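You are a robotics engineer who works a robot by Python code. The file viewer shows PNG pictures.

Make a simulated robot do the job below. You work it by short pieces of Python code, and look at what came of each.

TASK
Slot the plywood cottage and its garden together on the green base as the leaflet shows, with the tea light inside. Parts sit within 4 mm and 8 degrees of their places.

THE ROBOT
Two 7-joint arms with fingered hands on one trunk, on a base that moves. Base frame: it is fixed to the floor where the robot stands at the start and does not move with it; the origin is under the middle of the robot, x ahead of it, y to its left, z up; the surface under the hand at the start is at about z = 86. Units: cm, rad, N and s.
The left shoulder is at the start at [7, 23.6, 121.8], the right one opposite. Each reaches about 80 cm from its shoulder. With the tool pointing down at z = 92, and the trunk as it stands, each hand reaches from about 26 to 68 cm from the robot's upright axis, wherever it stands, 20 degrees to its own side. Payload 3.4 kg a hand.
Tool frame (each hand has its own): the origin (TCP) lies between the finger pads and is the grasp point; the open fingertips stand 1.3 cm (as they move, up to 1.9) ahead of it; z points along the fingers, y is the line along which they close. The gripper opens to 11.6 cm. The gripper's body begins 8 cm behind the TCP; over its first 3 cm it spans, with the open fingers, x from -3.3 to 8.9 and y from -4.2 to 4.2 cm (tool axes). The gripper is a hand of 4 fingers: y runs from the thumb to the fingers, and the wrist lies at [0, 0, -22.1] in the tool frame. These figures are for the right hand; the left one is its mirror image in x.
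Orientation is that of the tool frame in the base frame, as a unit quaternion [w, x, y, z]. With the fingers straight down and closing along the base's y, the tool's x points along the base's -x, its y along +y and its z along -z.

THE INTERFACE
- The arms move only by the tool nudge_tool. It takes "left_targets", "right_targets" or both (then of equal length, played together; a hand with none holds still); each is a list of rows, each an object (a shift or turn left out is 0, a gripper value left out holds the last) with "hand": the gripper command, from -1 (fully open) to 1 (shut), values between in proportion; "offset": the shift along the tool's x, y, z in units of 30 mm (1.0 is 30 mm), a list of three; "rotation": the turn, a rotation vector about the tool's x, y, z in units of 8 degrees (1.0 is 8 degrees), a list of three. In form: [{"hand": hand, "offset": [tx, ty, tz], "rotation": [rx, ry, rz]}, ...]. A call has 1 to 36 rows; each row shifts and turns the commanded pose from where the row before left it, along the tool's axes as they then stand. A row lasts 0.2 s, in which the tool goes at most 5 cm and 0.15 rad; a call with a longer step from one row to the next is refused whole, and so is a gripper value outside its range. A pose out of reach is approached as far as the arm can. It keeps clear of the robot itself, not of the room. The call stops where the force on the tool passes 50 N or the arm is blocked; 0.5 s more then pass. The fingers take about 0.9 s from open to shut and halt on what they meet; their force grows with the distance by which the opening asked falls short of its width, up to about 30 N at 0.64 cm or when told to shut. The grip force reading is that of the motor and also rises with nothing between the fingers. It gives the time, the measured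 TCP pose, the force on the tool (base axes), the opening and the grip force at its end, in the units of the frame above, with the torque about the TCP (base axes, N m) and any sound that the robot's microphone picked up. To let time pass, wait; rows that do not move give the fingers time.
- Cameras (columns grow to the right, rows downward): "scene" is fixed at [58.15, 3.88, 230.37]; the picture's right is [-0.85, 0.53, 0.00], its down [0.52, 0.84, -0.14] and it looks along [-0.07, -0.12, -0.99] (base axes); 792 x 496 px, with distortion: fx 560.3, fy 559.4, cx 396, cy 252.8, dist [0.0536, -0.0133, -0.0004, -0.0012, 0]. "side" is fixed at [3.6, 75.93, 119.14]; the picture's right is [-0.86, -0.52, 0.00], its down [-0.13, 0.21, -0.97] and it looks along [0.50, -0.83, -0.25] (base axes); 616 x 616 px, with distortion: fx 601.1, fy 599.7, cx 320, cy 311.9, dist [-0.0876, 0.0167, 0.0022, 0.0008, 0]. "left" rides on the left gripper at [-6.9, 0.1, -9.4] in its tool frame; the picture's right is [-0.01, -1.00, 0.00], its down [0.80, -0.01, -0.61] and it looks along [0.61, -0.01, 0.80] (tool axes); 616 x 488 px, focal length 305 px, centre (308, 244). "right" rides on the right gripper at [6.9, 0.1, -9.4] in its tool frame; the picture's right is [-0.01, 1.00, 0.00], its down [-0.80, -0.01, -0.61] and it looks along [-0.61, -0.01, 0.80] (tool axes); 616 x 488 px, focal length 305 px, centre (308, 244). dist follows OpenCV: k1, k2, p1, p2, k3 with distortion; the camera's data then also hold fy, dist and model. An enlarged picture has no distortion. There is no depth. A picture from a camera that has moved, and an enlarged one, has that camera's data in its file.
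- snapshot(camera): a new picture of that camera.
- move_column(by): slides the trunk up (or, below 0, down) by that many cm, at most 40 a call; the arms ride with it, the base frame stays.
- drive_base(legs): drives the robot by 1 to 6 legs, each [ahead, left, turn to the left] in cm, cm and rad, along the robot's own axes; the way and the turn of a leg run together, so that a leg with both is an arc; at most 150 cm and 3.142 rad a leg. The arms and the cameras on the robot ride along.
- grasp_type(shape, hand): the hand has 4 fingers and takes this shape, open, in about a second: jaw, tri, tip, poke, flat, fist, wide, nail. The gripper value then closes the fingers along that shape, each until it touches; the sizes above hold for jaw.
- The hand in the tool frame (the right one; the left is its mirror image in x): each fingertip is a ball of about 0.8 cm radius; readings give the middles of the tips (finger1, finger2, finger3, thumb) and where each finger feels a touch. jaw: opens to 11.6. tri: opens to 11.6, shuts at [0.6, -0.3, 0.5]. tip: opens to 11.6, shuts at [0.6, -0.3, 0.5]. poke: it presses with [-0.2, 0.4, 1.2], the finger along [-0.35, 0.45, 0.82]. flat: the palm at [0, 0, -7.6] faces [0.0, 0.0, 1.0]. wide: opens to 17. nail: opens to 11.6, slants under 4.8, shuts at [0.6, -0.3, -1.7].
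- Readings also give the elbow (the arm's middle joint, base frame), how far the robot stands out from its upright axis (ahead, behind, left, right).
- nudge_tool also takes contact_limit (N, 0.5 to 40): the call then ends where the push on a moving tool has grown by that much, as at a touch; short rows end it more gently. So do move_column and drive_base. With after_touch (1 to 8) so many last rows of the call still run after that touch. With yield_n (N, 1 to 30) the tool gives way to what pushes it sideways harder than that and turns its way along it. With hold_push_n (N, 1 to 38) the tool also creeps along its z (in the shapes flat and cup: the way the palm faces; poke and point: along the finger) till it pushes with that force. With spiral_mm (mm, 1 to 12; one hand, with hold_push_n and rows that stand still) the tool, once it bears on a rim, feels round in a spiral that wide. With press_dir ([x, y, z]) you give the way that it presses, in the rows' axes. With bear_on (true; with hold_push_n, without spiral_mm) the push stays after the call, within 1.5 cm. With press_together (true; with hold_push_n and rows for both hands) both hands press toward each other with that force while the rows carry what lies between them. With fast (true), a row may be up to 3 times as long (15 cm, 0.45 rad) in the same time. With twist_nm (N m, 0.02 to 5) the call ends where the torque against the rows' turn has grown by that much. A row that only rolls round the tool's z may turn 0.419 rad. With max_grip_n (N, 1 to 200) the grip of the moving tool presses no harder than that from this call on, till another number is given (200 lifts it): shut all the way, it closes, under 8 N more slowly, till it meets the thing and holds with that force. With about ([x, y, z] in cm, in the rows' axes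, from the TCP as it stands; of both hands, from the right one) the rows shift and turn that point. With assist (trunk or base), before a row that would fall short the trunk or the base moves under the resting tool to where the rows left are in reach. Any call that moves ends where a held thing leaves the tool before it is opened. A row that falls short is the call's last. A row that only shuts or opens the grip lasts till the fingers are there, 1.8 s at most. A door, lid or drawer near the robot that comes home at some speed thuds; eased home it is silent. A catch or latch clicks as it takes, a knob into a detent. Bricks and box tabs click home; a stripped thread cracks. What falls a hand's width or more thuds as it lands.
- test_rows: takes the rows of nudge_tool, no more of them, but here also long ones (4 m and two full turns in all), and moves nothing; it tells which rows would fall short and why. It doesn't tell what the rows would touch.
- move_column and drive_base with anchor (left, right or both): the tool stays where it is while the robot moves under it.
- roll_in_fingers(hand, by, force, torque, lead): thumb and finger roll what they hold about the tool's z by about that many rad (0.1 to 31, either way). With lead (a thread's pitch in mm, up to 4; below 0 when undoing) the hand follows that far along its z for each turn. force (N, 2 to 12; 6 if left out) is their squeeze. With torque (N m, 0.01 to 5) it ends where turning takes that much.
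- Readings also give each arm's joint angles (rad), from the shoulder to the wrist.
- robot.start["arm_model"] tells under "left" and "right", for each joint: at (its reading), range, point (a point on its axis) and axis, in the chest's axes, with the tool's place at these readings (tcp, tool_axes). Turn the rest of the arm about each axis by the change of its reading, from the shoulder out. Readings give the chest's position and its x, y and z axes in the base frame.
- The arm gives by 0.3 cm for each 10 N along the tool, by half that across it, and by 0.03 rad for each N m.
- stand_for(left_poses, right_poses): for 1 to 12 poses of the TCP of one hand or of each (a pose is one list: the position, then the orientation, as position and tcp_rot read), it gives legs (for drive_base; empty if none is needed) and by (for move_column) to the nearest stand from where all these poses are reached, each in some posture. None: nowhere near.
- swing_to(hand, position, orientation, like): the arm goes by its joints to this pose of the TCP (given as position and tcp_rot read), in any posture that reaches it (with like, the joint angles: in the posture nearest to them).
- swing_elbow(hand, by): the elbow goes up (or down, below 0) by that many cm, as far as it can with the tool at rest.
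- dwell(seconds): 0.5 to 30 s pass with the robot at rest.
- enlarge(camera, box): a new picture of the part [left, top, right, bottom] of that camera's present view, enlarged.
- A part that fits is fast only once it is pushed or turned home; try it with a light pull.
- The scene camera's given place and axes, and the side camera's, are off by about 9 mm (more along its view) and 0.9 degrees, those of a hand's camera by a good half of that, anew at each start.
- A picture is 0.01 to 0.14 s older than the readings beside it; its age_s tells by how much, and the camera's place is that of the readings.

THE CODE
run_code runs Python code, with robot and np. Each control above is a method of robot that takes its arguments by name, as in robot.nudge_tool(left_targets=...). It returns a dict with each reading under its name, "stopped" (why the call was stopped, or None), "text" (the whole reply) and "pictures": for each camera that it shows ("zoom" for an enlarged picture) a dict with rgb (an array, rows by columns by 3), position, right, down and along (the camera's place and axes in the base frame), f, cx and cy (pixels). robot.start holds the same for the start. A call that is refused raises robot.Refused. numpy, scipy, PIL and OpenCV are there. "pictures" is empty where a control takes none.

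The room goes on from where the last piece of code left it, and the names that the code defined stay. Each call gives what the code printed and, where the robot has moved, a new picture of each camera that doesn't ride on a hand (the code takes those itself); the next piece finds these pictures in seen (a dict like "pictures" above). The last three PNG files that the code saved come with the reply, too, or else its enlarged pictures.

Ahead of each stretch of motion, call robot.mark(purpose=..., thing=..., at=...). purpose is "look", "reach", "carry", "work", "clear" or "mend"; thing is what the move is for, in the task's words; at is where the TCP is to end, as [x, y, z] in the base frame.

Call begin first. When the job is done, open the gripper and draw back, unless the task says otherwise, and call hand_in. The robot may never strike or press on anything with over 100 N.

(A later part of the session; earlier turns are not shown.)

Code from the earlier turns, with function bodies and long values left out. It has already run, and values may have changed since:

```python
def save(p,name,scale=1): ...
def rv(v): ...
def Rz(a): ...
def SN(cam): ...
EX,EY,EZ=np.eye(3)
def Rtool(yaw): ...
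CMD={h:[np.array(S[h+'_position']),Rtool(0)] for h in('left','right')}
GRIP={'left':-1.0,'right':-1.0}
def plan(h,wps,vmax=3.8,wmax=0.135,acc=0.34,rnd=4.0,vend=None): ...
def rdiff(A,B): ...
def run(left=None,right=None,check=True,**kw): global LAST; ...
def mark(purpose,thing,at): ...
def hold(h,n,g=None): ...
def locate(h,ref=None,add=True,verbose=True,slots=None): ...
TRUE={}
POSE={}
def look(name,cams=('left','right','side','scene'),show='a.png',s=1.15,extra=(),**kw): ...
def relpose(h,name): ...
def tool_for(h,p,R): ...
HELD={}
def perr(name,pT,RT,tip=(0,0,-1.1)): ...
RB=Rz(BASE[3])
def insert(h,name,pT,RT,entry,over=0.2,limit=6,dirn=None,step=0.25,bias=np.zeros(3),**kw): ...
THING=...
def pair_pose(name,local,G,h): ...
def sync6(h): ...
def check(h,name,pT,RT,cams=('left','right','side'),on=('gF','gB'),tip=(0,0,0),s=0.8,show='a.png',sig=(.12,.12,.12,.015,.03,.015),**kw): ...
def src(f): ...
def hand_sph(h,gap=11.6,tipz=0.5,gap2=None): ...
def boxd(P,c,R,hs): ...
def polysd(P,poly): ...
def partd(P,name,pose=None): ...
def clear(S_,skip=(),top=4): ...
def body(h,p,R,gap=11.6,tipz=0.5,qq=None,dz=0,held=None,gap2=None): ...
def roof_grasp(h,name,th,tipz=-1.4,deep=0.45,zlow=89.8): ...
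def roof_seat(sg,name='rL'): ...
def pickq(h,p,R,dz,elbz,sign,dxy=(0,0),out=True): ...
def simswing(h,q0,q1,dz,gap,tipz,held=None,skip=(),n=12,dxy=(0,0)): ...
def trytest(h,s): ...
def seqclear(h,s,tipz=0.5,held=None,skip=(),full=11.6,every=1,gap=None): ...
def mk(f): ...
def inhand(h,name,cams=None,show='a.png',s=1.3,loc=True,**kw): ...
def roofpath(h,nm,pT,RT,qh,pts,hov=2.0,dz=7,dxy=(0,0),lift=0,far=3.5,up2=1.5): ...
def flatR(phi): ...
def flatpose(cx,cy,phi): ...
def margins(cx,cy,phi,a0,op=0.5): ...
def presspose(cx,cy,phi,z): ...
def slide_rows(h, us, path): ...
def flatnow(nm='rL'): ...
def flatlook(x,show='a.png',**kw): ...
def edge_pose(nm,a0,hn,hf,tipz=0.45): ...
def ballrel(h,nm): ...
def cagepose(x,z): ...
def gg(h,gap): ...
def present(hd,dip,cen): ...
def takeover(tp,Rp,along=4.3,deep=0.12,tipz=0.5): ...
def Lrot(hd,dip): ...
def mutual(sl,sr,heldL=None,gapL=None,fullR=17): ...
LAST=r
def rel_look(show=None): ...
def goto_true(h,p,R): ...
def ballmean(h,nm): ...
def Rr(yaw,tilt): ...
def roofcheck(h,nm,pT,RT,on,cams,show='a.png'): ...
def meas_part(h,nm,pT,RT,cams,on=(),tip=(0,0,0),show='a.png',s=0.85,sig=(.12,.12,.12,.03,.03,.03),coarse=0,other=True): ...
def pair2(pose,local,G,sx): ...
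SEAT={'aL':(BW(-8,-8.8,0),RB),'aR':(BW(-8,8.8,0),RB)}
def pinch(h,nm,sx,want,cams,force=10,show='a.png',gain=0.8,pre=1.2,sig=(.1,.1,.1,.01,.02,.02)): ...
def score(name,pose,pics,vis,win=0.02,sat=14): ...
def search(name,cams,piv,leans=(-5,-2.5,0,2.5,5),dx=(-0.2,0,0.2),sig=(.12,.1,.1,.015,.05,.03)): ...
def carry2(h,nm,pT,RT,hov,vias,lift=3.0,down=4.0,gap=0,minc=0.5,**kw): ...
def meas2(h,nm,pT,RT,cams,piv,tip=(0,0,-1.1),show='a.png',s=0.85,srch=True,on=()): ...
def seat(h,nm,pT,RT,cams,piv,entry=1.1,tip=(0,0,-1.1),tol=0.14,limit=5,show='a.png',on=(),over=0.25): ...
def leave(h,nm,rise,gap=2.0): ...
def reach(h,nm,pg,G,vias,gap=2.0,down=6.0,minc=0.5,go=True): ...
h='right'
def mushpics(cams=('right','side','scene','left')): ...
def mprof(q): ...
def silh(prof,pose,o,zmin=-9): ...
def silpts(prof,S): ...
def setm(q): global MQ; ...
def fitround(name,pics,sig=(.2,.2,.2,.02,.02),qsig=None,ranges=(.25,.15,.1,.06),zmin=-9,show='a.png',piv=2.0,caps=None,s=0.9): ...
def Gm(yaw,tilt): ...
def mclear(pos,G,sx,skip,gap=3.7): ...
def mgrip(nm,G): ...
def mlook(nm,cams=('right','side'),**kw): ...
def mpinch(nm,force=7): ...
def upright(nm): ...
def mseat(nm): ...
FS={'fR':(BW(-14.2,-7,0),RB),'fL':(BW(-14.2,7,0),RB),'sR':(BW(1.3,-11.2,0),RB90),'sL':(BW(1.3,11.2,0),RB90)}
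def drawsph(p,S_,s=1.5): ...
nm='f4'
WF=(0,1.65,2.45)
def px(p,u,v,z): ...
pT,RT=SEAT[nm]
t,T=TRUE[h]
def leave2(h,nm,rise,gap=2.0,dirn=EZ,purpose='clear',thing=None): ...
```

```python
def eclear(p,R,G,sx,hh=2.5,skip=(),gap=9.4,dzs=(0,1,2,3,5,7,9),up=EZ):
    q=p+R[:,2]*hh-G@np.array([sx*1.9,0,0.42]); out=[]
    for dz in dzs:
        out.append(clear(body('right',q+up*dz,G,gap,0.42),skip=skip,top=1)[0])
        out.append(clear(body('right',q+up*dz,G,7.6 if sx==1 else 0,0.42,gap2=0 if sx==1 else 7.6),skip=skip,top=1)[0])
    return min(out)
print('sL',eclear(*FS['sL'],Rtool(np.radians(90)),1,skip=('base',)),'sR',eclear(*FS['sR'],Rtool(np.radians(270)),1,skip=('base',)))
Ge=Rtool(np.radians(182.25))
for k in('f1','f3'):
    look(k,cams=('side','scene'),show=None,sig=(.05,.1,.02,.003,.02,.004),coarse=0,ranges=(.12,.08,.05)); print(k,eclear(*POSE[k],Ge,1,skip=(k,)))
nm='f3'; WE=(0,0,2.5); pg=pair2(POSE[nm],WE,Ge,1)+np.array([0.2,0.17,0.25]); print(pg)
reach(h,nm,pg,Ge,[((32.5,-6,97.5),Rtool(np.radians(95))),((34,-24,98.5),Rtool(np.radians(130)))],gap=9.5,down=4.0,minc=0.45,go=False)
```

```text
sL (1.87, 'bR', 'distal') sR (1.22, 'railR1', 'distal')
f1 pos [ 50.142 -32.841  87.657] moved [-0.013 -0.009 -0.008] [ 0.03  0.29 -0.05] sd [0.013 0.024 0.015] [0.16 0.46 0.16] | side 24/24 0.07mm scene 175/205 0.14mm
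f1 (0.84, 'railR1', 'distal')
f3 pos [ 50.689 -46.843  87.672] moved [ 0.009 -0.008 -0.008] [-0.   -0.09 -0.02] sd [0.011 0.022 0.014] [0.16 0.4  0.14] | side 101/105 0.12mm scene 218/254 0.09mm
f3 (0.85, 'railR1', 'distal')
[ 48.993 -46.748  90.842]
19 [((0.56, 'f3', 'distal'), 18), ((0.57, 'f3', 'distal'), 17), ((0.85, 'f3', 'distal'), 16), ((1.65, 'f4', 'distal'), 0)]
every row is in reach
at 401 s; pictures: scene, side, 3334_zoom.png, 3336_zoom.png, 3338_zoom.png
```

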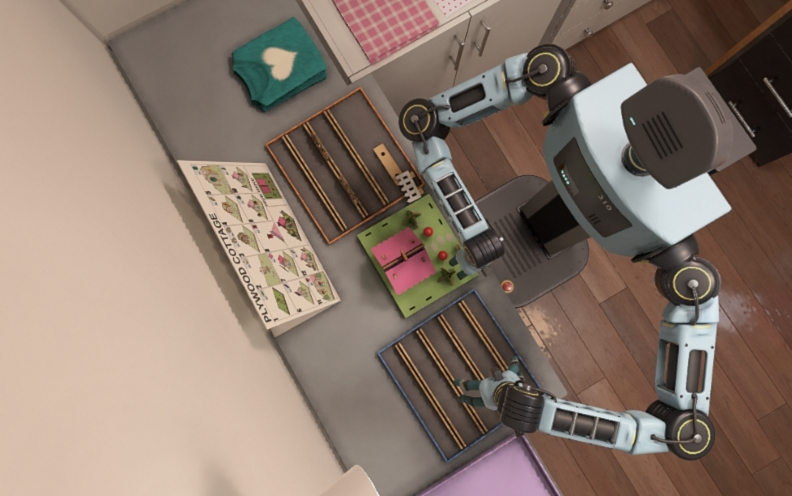

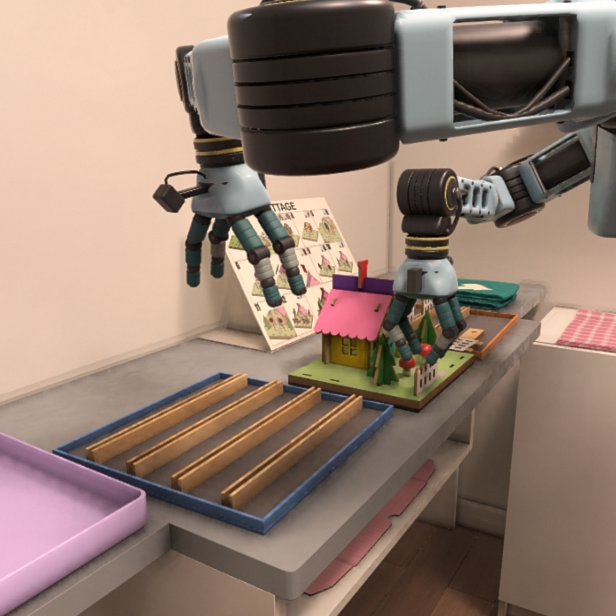

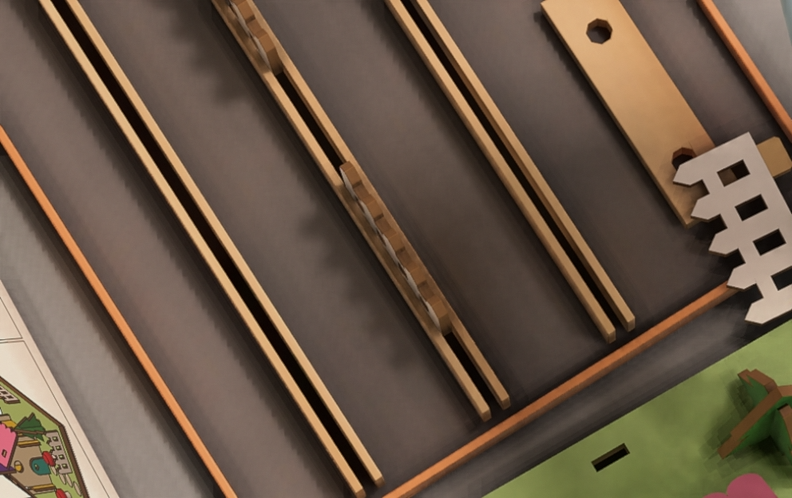

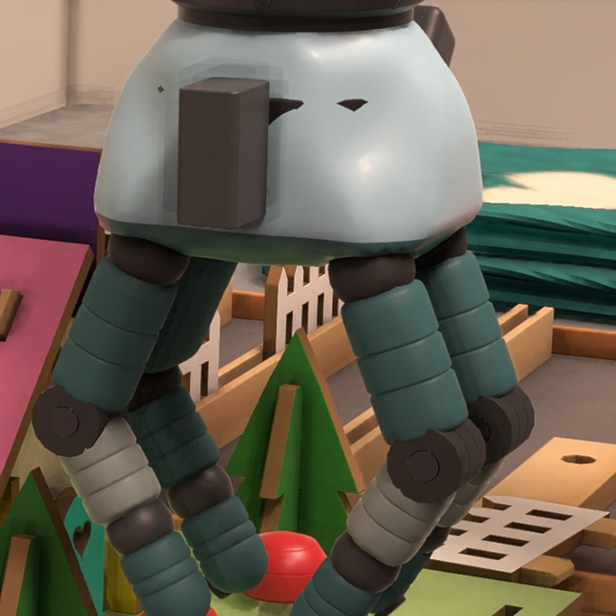

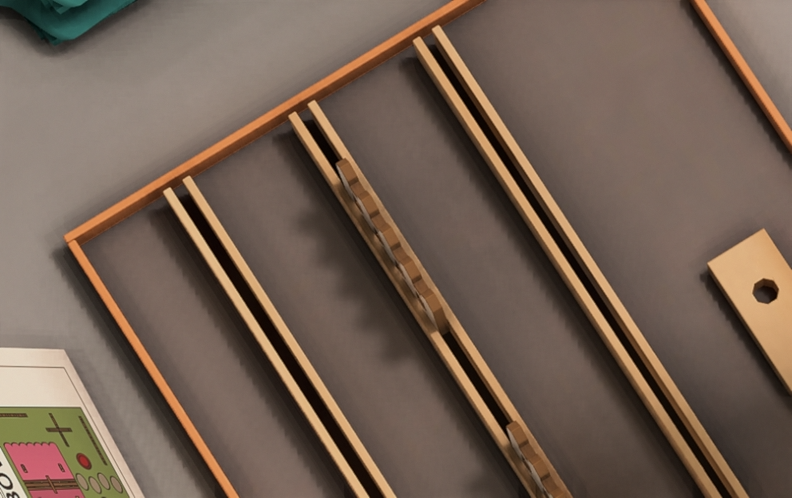

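```python
r=reach(h,nm,pg,Ge,[((32.5,-6,97.5),Rtool(np.radians(95))),((34,-24,98.5),Rtool(np.radians(130)))],gap=9.5,down=4.0,minc=0.45)
locate(h,add=False); look(nm,cams=('right','side'),sig=(.1,.1,.05,.005,.03,.02),coarse=0.3,show='a.png'); ballrel(h,nm); print(r['right_fingertips']); save(SN('right'),'b.png',1.5)
```

```text
19 [((0.56, 'f3', 'distal'), 18), ((0.57, 'f3', 'distal'), 17), ((0.85, 'f3', 'distal'), 16), ((1.65, 'f4', 'distal'), 0)]
every row is in reach
right t=406.1 pos [ 48.72 -46.58  90.32] meas-cmd [-0.273  0.168 -0.522] rot [ 0.56  0.47 -0.53] F [0.3, 0.6, 0.4] T [0.02, -0.01, -0.01] gap 9.69 gf 0.0
   > right joints allow a turn about the tool's z of: [4.538, -1.396]
right located with [] cost 0.0 tcp [ 48.755 -46.644  90.326] vs est [0. 0. 0.] vs cmd [-0.239  0.104 -0.516] [ 0.55  0.43 -0.45]
f3 pos [ 50.842 -46.748  87.641] moved [ 0.155  0.089 -0.031] [ 0.03 -0.05 -0.17] sd [0.01  0.009 0.013] [0.21 0.37 0.19] | right 235/239 0.07mm side 39/108 0.19mm
balls in panel frame [[-0.2, -5.42, 2.19], [-3.96, -5.44, 2.07], [-3.96, 5.78, 2.28], [-0.15, 5.87, 2.2]]
[[1.91, 5.6, 0.43], [-1.85, 5.64, 0.58], [-1.9, -5.59, 0.47], [1.91, -5.69, 0.52]]
at 406 s; pictures: scene, side, a.png, b.png
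```

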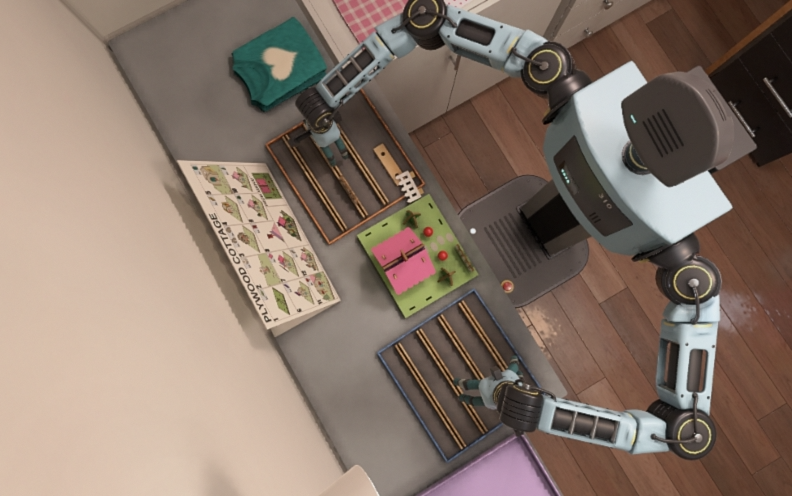

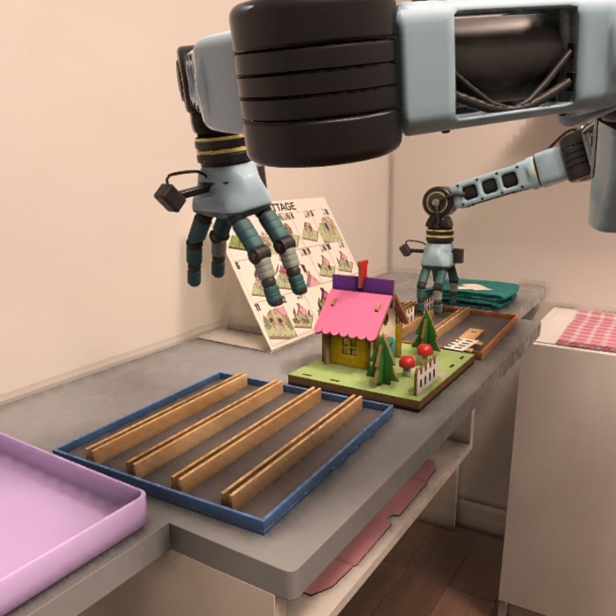

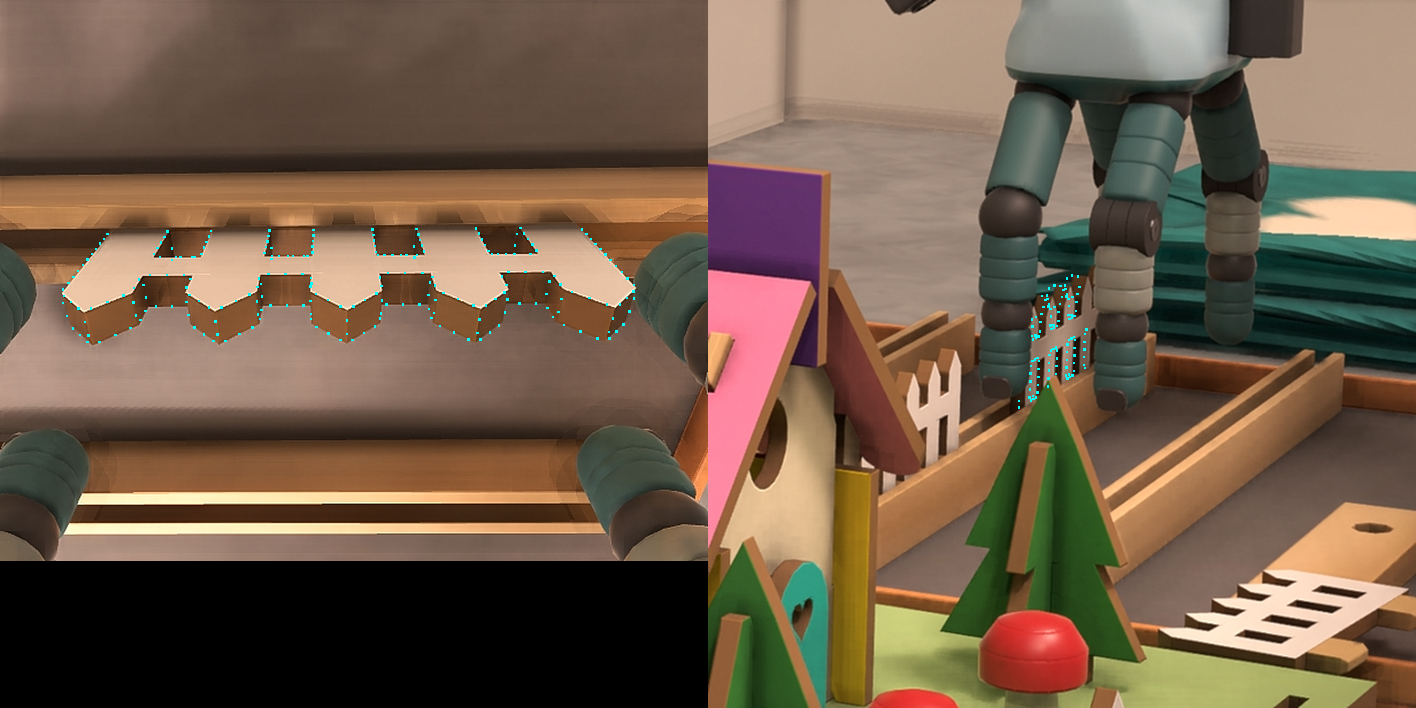

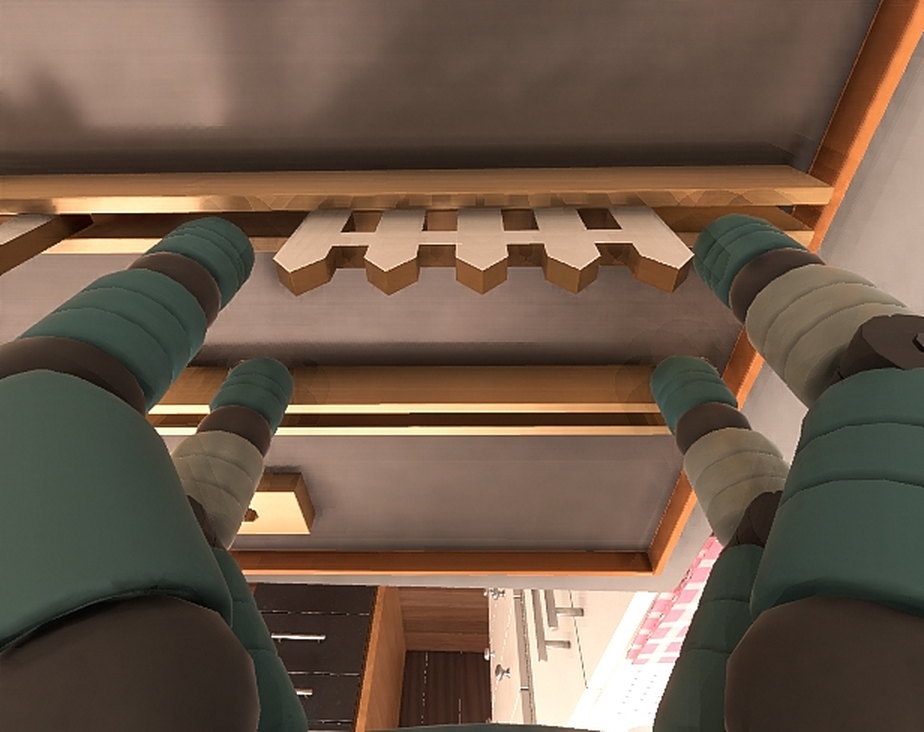

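```python
def eballs(nm,sx=1,tz=0.47):
    t,T=TRUE[h]; p,R=POSE[nm]; return np.array([R.T@(t+T@np.array([sx*1.9,sy*4.7,tz])-p) for sy in(1,-1)])
def ehand(nm,show=None,sig=(.2,.2,.2,.02,.03,.02),coarse=0.2):
    locate(h,add=False,verbose=False); look(nm,cams=(h,),sig=sig,coarse=coarse,ranges=(.15,.1,.06),show=show); b=eballs(nm); print('ball line',b.round(2).tolist()); return b
def ecorr(nm,hh,gap,purpose='reach',gain=0.95):
    b=eballs(nm); p,R=POSE[nm]; e=b.mean(0)-np.array([0,0,hh]); c,C=CMD[h]; t,T=TRUE[h]
    u=(b[0]-b[1])/np.linalg.norm(b[0]-b[1]); w=np.cross(u,np.array([0,np.sign(u[1]),0])); w[0]=0; w=R@w*(np.linalg.norm(w)>np.radians(0.6))
    piv=T@np.array([1.9,0,0.47]); c2=c-R@e*gain+piv-rv(w)@piv; C2=rv(w)@C; mark(purpose,THING[nm],c2)
    return run(**{h:[(c2,C2,gg(h,gap))]})
def eshut(nm,force=10):
    r=run(**{h:hold(h,1,1.0)},max_grip_n=force)
    for _ in range(2):
        if r[h+'_gripper_force']<0.75*force: r=run(**{h:hold(h,1,1.0)})
    print(r[h+'_fingertips']); ehand(nm,show='a.png',coarse=0); HELD[h]=relpose(h,nm); ballrel(h,nm); return r
b=ehand(nm); r=ecorr(nm,2.5,8.9); b=ehand(nm,show='a.png')
if abs(b[:,0]).max()<0.13: r=eshut(nm)
save(SN('right'),'b.png',1.5)
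```

```text
f3 pos [ 50.826 -46.752  87.619] moved [-0.014 -0.003 -0.022] [-0.05  0.08  0.08] sd [0.013 0.008 0.025] [0.35 0.45 0.19] | right 238/240 0.03mm
ball line [[-0.2, -4.52, 2.18], [-0.14, 4.88, 2.27]]
right t=406.9 pos [ 48.87 -47.07  90.54] meas-cmd [-0.294 -0.159 -0.564] rot [ 0.56  0.47 -0.53] F [-0.3, -0.2, -0.9] T [-0.01, 0.0, 0.01] gap 8.65 gf 0.2
   > right joints allow a turn about the tool's z of: [4.538, -1.396]
f3 pos [ 50.764 -46.763  87.657] moved [-0.065 -0.009  0.038] [ 0.02 -0.1   0.02] sd [0.013 0.008 0.027] [0.35 0.45 0.21] | right 238/242 0.04mm
ball line [[-0.08, -4.79, 2.41], [-0.02, 4.61, 2.52]]
right t=408.2 pos [ 48.88 -47.06  90.54] meas-cmd [-0.284 -0.149 -0.564] rot [ 0.56  0.47 -0.53] F [0.0, 0.6, 0.4] T [0.02, -0.02, 0.0] gap 7.44 gf 0.0
   > left_mean force: [0.28, 0.0, -0.31]
   > right_mean force: [0.23, -0.01, 0.18]
   > right joints allow a turn about the tool's z of: [4.538, -1.396]
right t=409.2 pos [ 48.88 -47.06  90.54] meas-cmd [-0.284 -0.149 -0.564] rot [ 0.56  0.47 -0.53] F [0.0, -0.4, -0.4] T [-0.04, -0.02, 0.01] gap 6.47 gf 0.0
   > left_mean force: [0.05, 0.22, -0.06]
   > right_mean force: [-0.39, 0.06, -0.2]
   > right joints allow a turn about the tool's z of: [4.538, -1.396]
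right t=410.4 pos [ 48.88 -47.06  90.55] meas-cmd [-0.284 -0.149 -0.554] rot [ 0.56  0.47 -0.53] F [0.2, -0.4, 0.1] T [0.04, -0.01, -0.02] gap 5.33 gf 5.9
   > left_mean force: [0.01, -0.05, -0.04]
   > right_mean force: [0.28, 0.01, -0.03]
   > right joints allow a turn about the tool's z of: [4.538, -1.396]
[[1.86, 4.7, 0.52], [-1.9, 0.56, 0.47], [-1.91, -0.8, 0.46], [1.87, -4.94, 0.56]]
f3 pos [ 50.745 -46.802  87.664] moved [-0.009 -0.04   0.007] [ 0.05  0.43 -0.03] sd [0.012 0.008 0.026] [0.34 0.4  0.2 ] | right 234/238 0.03mm
ball line [[-0.07, -4.74, 2.41], [-0.01, 4.66, 2.51]]
balls in panel frame [[-0.11, -4.74, 2.36], [-3.84, -0.58, 2.45], [-3.84, 0.78, 2.48], [-0.04, 4.9, 2.42]]
at 411 s; pictures: scene, side, a.png, b.png
```

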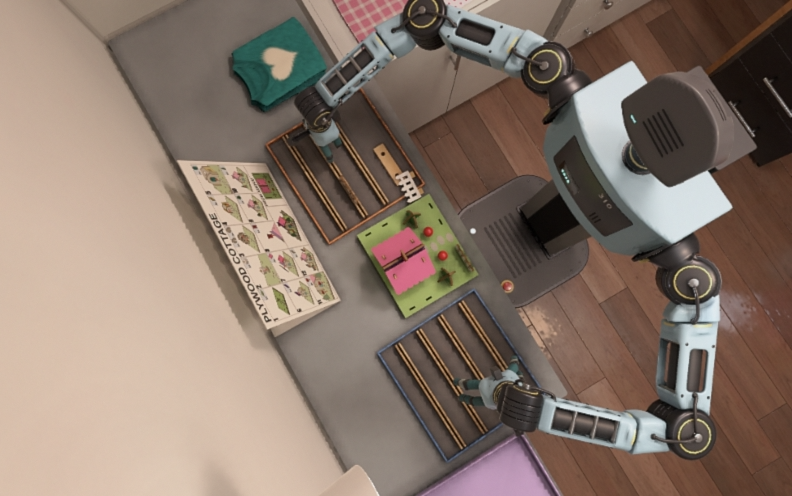

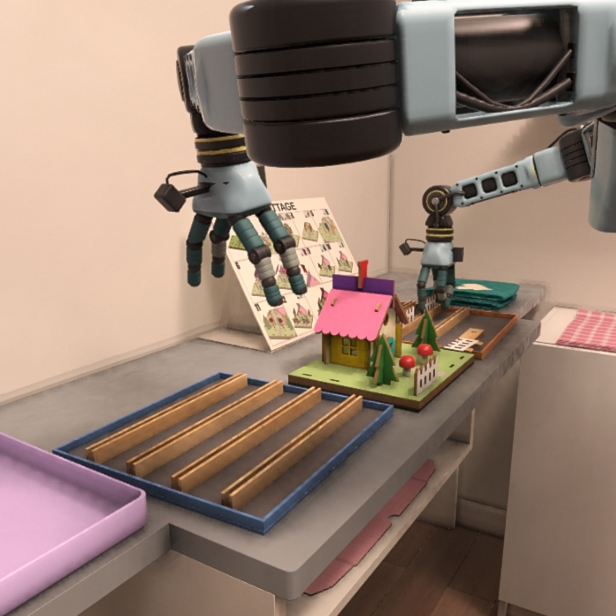

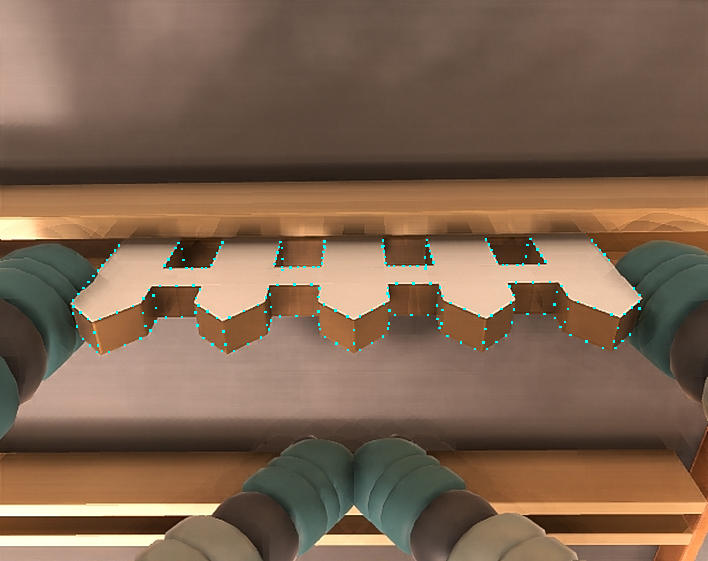

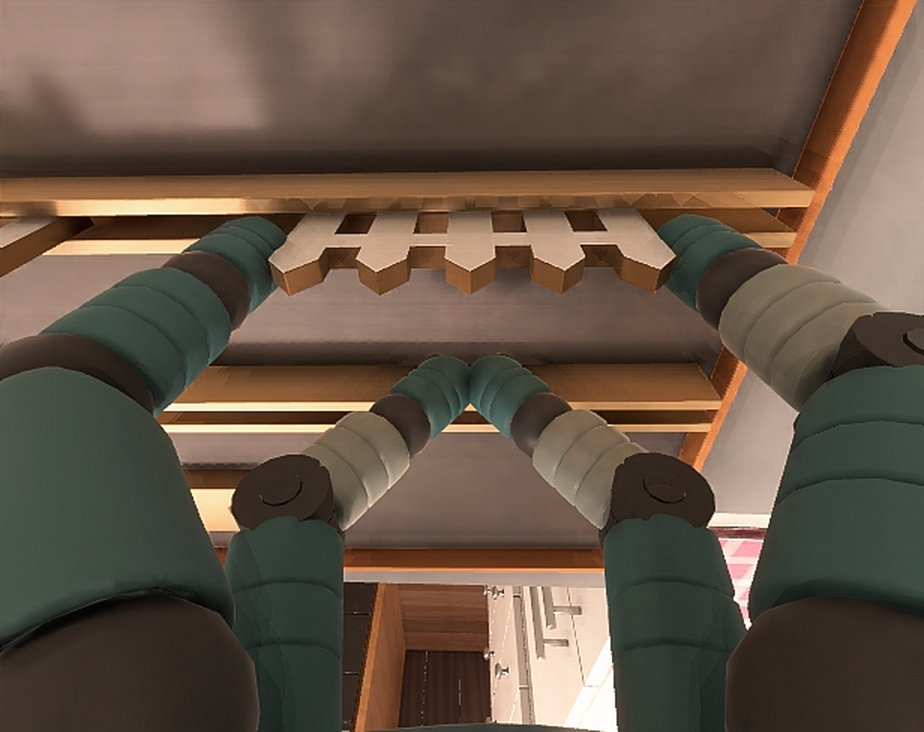

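```python
r=run(**{h:hold(h,1,1.0)}); print(r[h+'_fingertips']); ehand(nm,show='a.png',coarse=0); HELD[h]=relpose(h,nm); ballrel(h,nm)
```

```text
right t=411.3 pos [ 48.88 -47.06  90.55] meas-cmd [-0.284 -0.149 -0.554] rot [ 0.56  0.47 -0.53] F [0.8, -0.2, 0.5] T [0.02, 0.01, -0.02] gap 4.87 gf 9.6
   > left_mean force: [-0.18, -0.24, 0.27]
   > right_mean force: [0.1, 0.0, 0.1]
   > right_touch: [[1.96, 3.9, 0.53], -, -, [1.92, -4.11, 0.51]]
   > right joints allow a turn about the tool's z of: [4.538, -1.396]
[[1.93, 4.52, 0.48], [-1.94, 0.52, 0.49], [-1.86, -0.63, 0.56], [1.93, -4.64, 0.57]]
f3 pos [ 50.749 -46.763  87.674] moved [0.003 0.028 0.01 ] [ 0.4  -0.09 -0.06] sd [0.013 0.008 0.03 ] [0.34 0.41 0.21] | right 218/220 0.03mm
ball line [[-0.07, -4.76, 2.44], [-0.01, 4.64, 2.47]]
balls in panel frame [[-0.03, -4.58, 2.43], [-3.88, -0.56, 2.43], [-3.8, 0.59, 2.37], [0.02, 4.58, 2.37]]
at 411 s; pictures: scene, side, a.png
```

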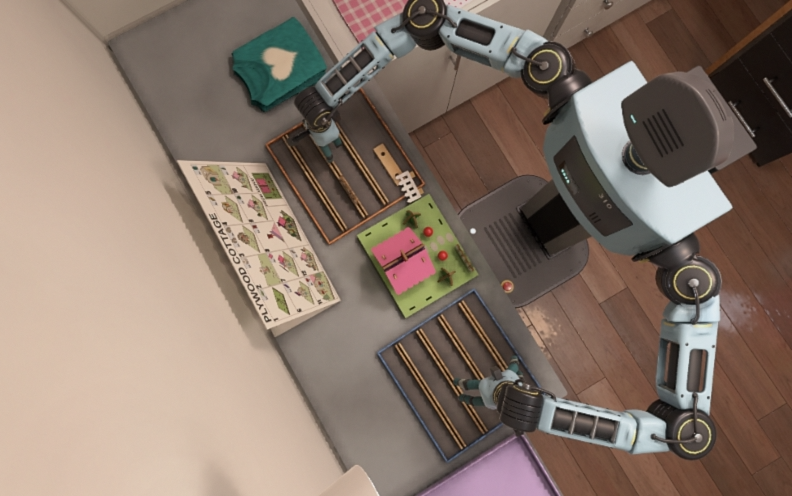

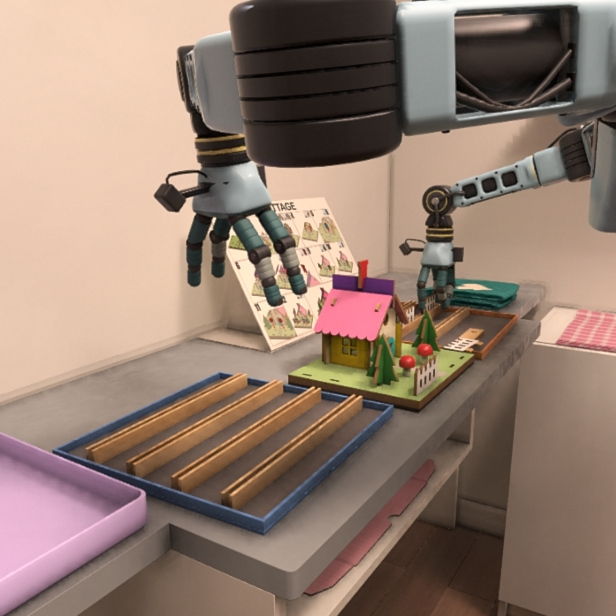

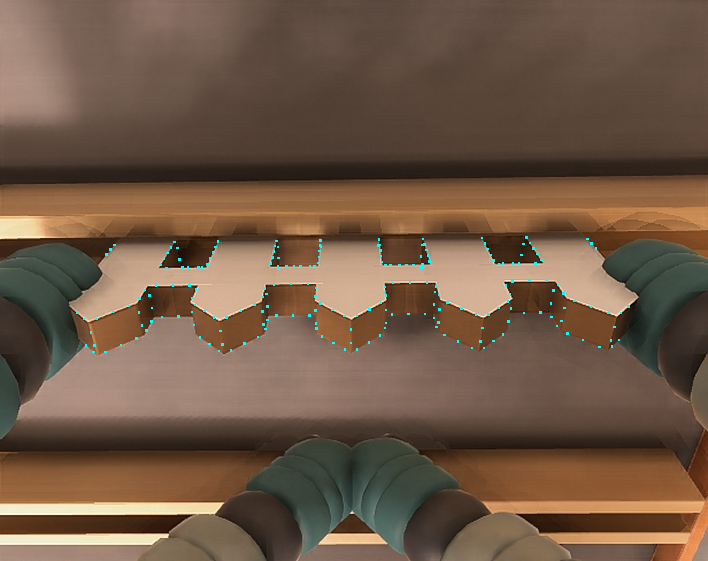

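```python
pT=FS['sL'][0]; RT=RB@Rz(-np.pi/2); SEAT[nm]=(pT,RT)
tp,TT=tool_for(h,pT+EZ*1.8,RT); print(tp,TT.round(2)); c,C=CMD[h]
w=[(c+EZ*5,C,None),(np.array([50,-31,101.5]),None,None),(np.array([52.5,-14,108]),None,None),(np.array([52.5,-4,108]),None,None),(tp+EZ*8,TT,None),(tp+EZ*0.25,TT,None),(tp,TT,None)]
s=plan(h,w,rnd=4.5); t_=trytest(h,s); print(t_[:400])
for i,(p_,R_,g) in enumerate(s): print(i,p_.round(1),clear(body(h,p_,R_,7.6,0.5,held=nm,gap2=0),skip=(nm,),top=2))
```

```text
[49.134  3.918 92.654] [[-0.01 -1.    0.  ]
 [-1.    0.01  0.  ]
 [-0.   -0.   -1.  ]]
every row is in reach
right fingertips at the last pose, as now bent (base frame): [[44.6, 1.9, 92.0], [48.6, 5.7, 92.0], [49.7, 5.7, 92.0], [53.7, 1.8, 92.0]]
0 [ 49.2 -46.9  91.7] [(-0.39, 'railR1', 'held'), (0.71, 'trayR', 'held')]
1 [ 49.2 -46.9  93.6] [(1.52, 'railR1', 'held'), (2.62, 'trayR', 'held')]
2 [ 49.2 -45.6  96.4] [(4.26, 'railR1', 'held'), (5.36, 'f1', 'held')]
3 [ 49.4 -42.1  97.7] [(3.89, 'f1', 'held'), (5.6, 'railR1', 'held')]
4 [ 49.6 -38.6  98.9] [(4.19, 'f1', 'held'), (6.02, 'leaflet', 'cam')]
5 [ 49.8 -35.  100.1] [(4.95, 'f1', 'held'), (6.33, 'leaflet', 'cam')]
6 [ 50.1 -31.5 101.4] [(6.14, 'f1', 'held'), (6.82, 'leaflet', 'cam')]
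7 [ 50.5 -28.  102.7] [(7.42, 'f1', 'held'), (7.44, 'leaflet', 'cam')]
8 [ 51.  -24.5 104. ] [(7.95, 'leaflet', 'prox'), (8.82, 'f1', 'held')]
9 [ 51.5 -21.  105.3] [(7.29, 'leaflet', 'prox'), (7.5, 'chim', 'distal')]
10 [ 52.  -17.5 106.6] [(5.21, 'chim', 'distal'), (6.47, 'ridge', 'distal')]
11 [ 52.3 -13.9 107.6] [(3.21, 'chim', 'distal'), (4.75, 'ridge', 'distal')]
12 [ 52.5 -10.2 108. ] [(3.05, 'chim', 'distal'), (3.19, 'ridge', 'held')]
13 [ 52.4  -6.4 107.8] [(1.3, 'chim', 'held'), (2.13, 'ridge', 'held')]
14 [ 51.9  -2.9 106.6] [(1.46, 'chim', 'distal'), (3.68, 'ridge', 'held')]
15 [ 50.8  -0.1 104.4] [(4.38, 'chim', 'distal'), (5.14, 'rL', 'held')]
16 [ 49.8   2.4 101.8] [(5.33, 'rL', 'held'), (6.22, 'gB', 'held')]
17 [49.2  3.7 98.7] [(4.12, 'chim', 'cam'), (4.75, 'rL', 'held')]
18 [49.1  3.9 96.1] [(2.6, 'chim', 'cam'), (3.88, 'bR', 'distal')]
19 [49.1  3.9 94.2] [(2.16, 'chim', 'cam'), (2.62, 'base', 'held')]
20 [49.1  3.9 93. ] [(1.48, 'base', 'held'), (2.18, 'chim', 'cam')]
21 [49.1  3.9 92.7] [(1.09, 'base', 'held'), (2.23, 'chim', 'cam')]
at 411 s; pictures: scene, side
```

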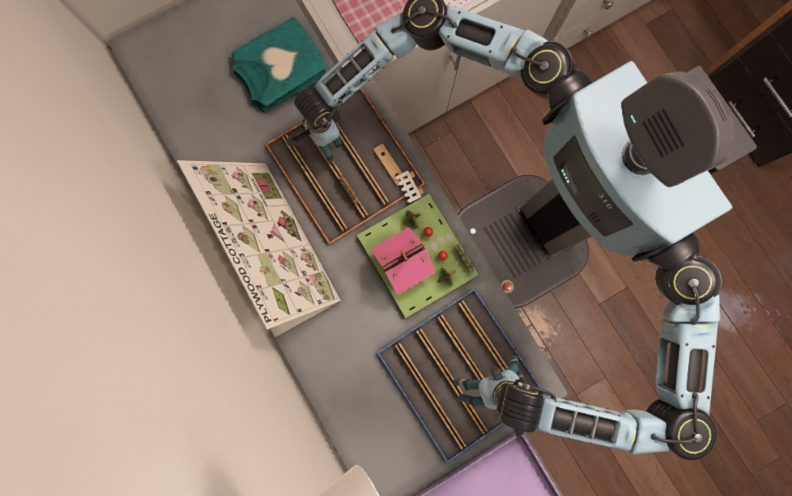

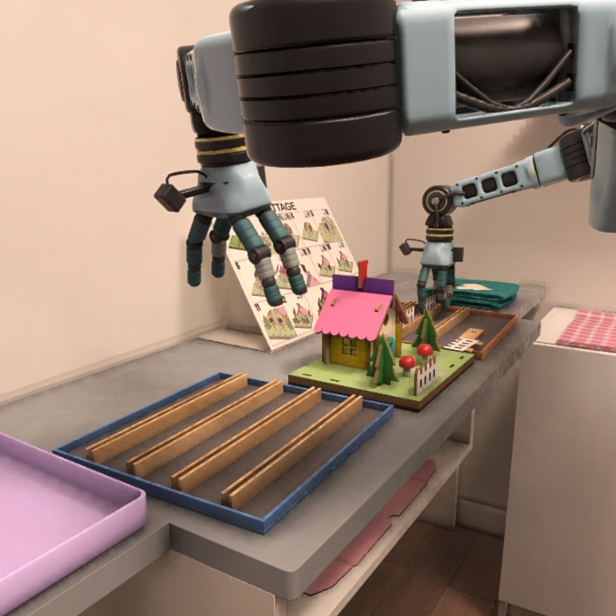

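```python
w=[(c+EZ*5,C,None),(np.array([50,-31,102.5]),None,None),(np.array([52.5,-14,110]),None,None),(np.array([52.5,-2,110]),None,None),(tp+EZ*9+np.array([0,0.5,0]),TT,None),(tp+EZ*0.25,TT,None),(tp,TT,None)]
s=plan(h,w,rnd=4.5); t_=trytest(h,s); print(t_[:300])
cl=sorted((clear(body(h,p_,R_,7.6,0.5,held=nm,gap2=0),skip=(nm,'railR1','trayR','base','table'))[0],i) for i,(p_,R_,g) in enumerate(s)); print(len(s),cl[:5])
mu=mutual([(CMD['left'][0],CMD['left'][1],GRIP['left'])],[(p_,R_,gg(h,8)) for p_,R_,g in s]); print(min(mu))
if 'every row' in t_ and cl[0][0][0]>1.9 and min(mu)>3:
    mark('carry',THING[nm],tp); r=run(**{h:s}); old=HELD[h]
    e,a=meas2(h,nm,pT,RT,('right','left','side','scene'),WE,srch=False); print('in-hand change',rdiff(HELD[h][1],old[1]).round(2)); ballrel(h,nm); save(SN('right'),'b.png',1.5)
```

```text
every row is in reach
right fingertips at the last pose, as now bent (base frame): [[44.6, 1.9, 92.0], [48.7, 5.7, 92.0], [49.8, 5.7, 92.0], [53.7, 1.8, 92.0]]
23 [((2.19, 'chim', 'cam'), 21), ((2.23, 'chim', 'cam'), 22), ((2.24, 'chim', 'cam'), 20), ((2.56, 'chim', 'held'), 14), ((2.7, 'chim', 'held'), 13)]
11.1
right t=417.0 pos [49.11  3.77 92.56] meas-cmd [-0.024 -0.148 -0.094] rot [ 0.36  0.42 -0.08] F [0.8, -0.8, -0.2] T [0.0, 0.01, 0.01] gap 4.83 gf 9.8
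   > right_touch: [[1.91, 3.83, 0.49], -, -, [1.84, -4.1, 0.52]]
   > right joints allow a turn about the tool's z of: [1.92, -4.014]
right located with [] cost 0.0 tcp [49.124  3.847 92.579] vs est [0. 0. 0.] vs cmd [-0.011 -0.072 -0.076] [ 0.34  0.45 -0.11]
f3 pos [49.16   1.924 89.623] moved [ 0.005  0.006 -0.019] [ 0.22  0.15 -0.09] sd [0.007 0.006 0.008] [0.16 0.26 0.17] | right 266/273 0.05mm left 115/115 0.08mm side 160/160 0.10mm
f3 error (normal, along, up) [ 0.046 -0.031  1.693] deg (roll, lean, yaw) [-0.23  0.5  -0.21]
in-hand change [ 0.22 -0.15  0.09]
balls in panel frame [[-0.04, -4.59, 2.47], [-3.89, -0.57, 2.45], [-3.8, 0.58, 2.37], [0.0, 4.57, 2.37]]
at 417 s; pictures: scene, side, a.png, b.png
```

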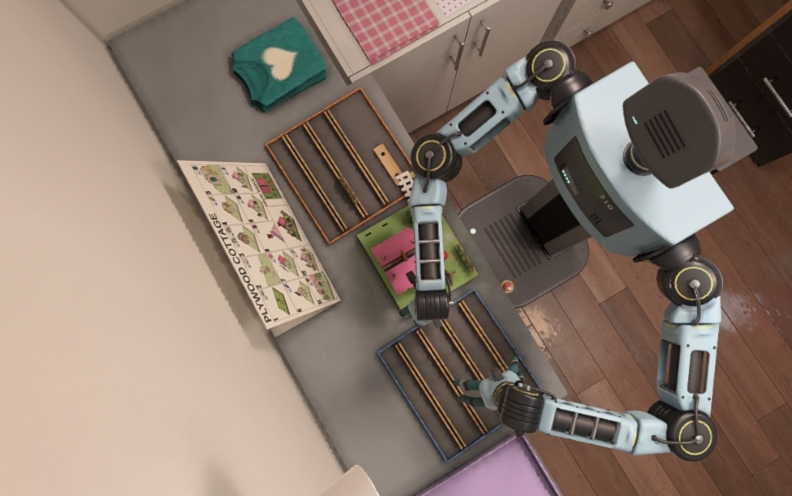

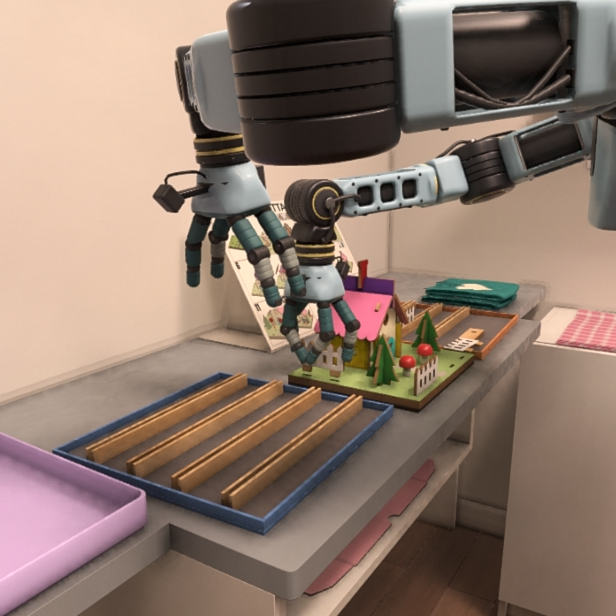

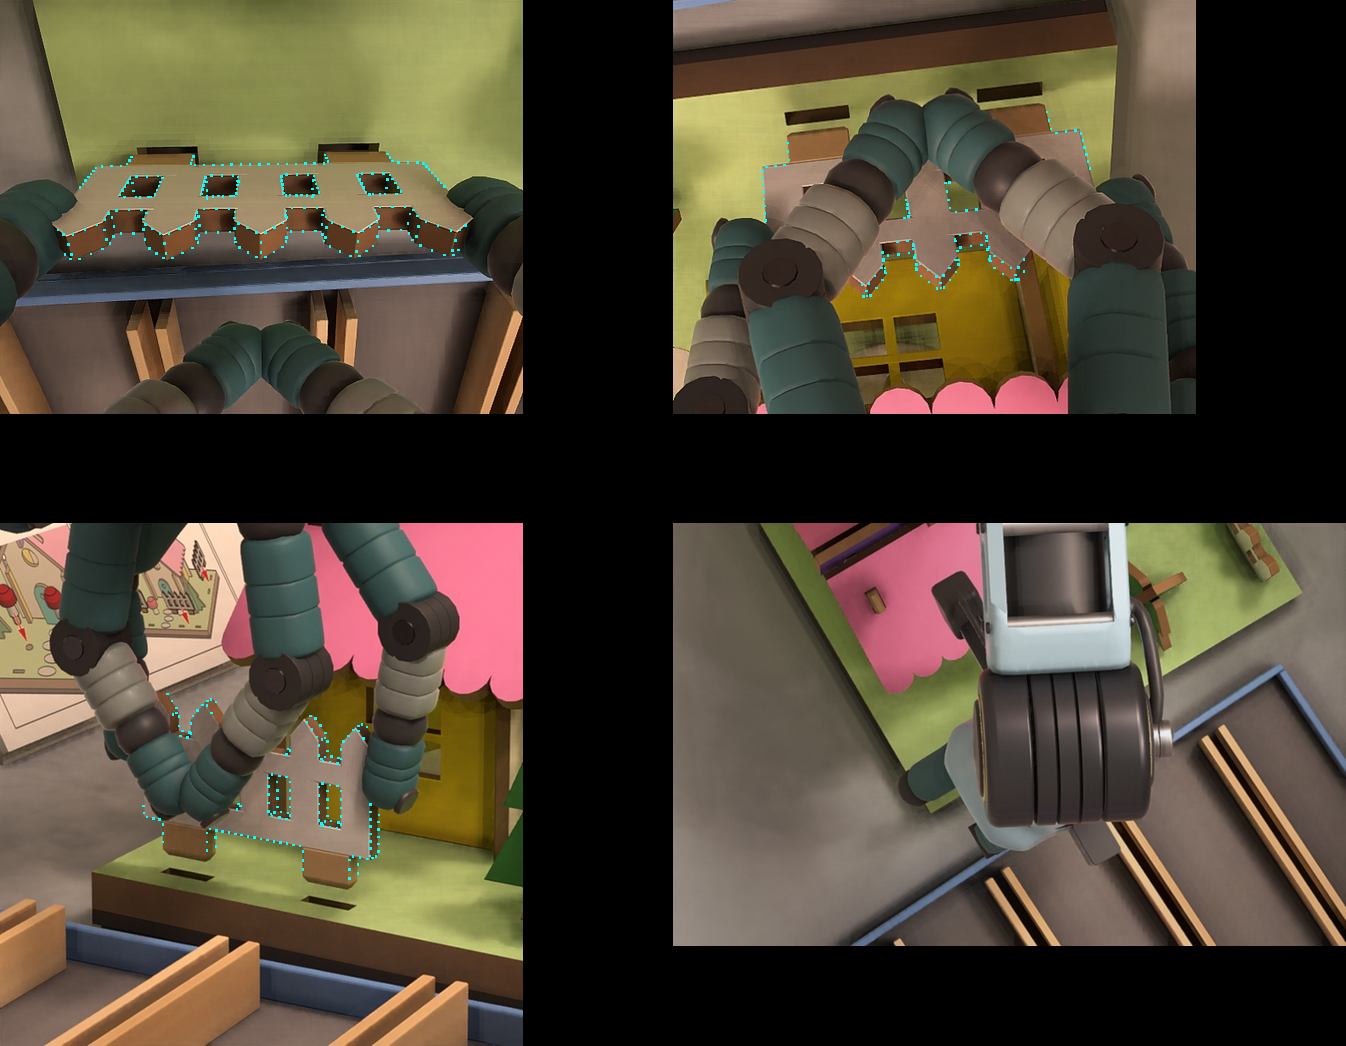

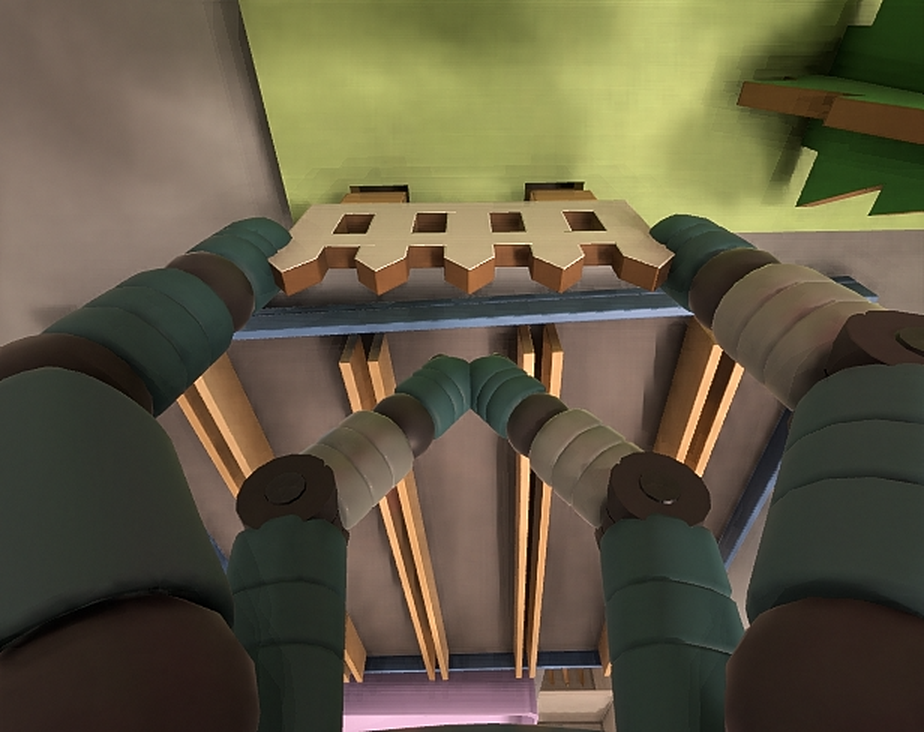

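```python
r=insert(h,nm,pT,RT,1.5,over=0.25,limit=4,step=0.25)
e,a=meas2(h,nm,pT,RT,('right','left','side'),WE,tip=(0,0,0),srch=False); ballrel(h,nm)
```

```text
right t=419.2 pos [49.16  3.81 90.69] meas-cmd [ 0.018 -0.19  -0.004] rot [ 0.12  0.24 -0.29] F [0.6, -0.6, 3.6] T [-0.1, -0.08, 0.0] gap 4.82 gf 10.4
   > right_touch: [[1.82, 3.91, 0.48], -, -, [1.91, -4.12, 0.55]]
   > right joints allow a turn about the tool's z of: [2.269, -4.014]
right located with [] cost 0.0 tcp [49.163  3.888 90.762] vs est [0. 0. 0.] vs cmd [ 0.021 -0.111  0.068] [ 0.07  0.37 -0.32]
f3 pos [49.211  1.937 87.94 ] moved [ 0.    -0.011  0.107] [ 0.23  0.45 -0.11] sd [0.008 0.007 0.01 ] [0.22 0.32 0.19] | right 255/259 0.10mm left 116/121 0.22mm side 129/132 0.21mm
f3 error (normal, along, up) [0.042 0.024 0.01 ] deg (roll, lean, yaw) [ 0.31  0.17 -0.31]
balls in panel frame [[-0.01, -4.45, 2.31], [-3.9, -0.56, 2.31], [-3.81, 0.59, 2.24], [-0.01, 4.59, 2.24]]
at 419 s; pictures: scene, side, a.png
```

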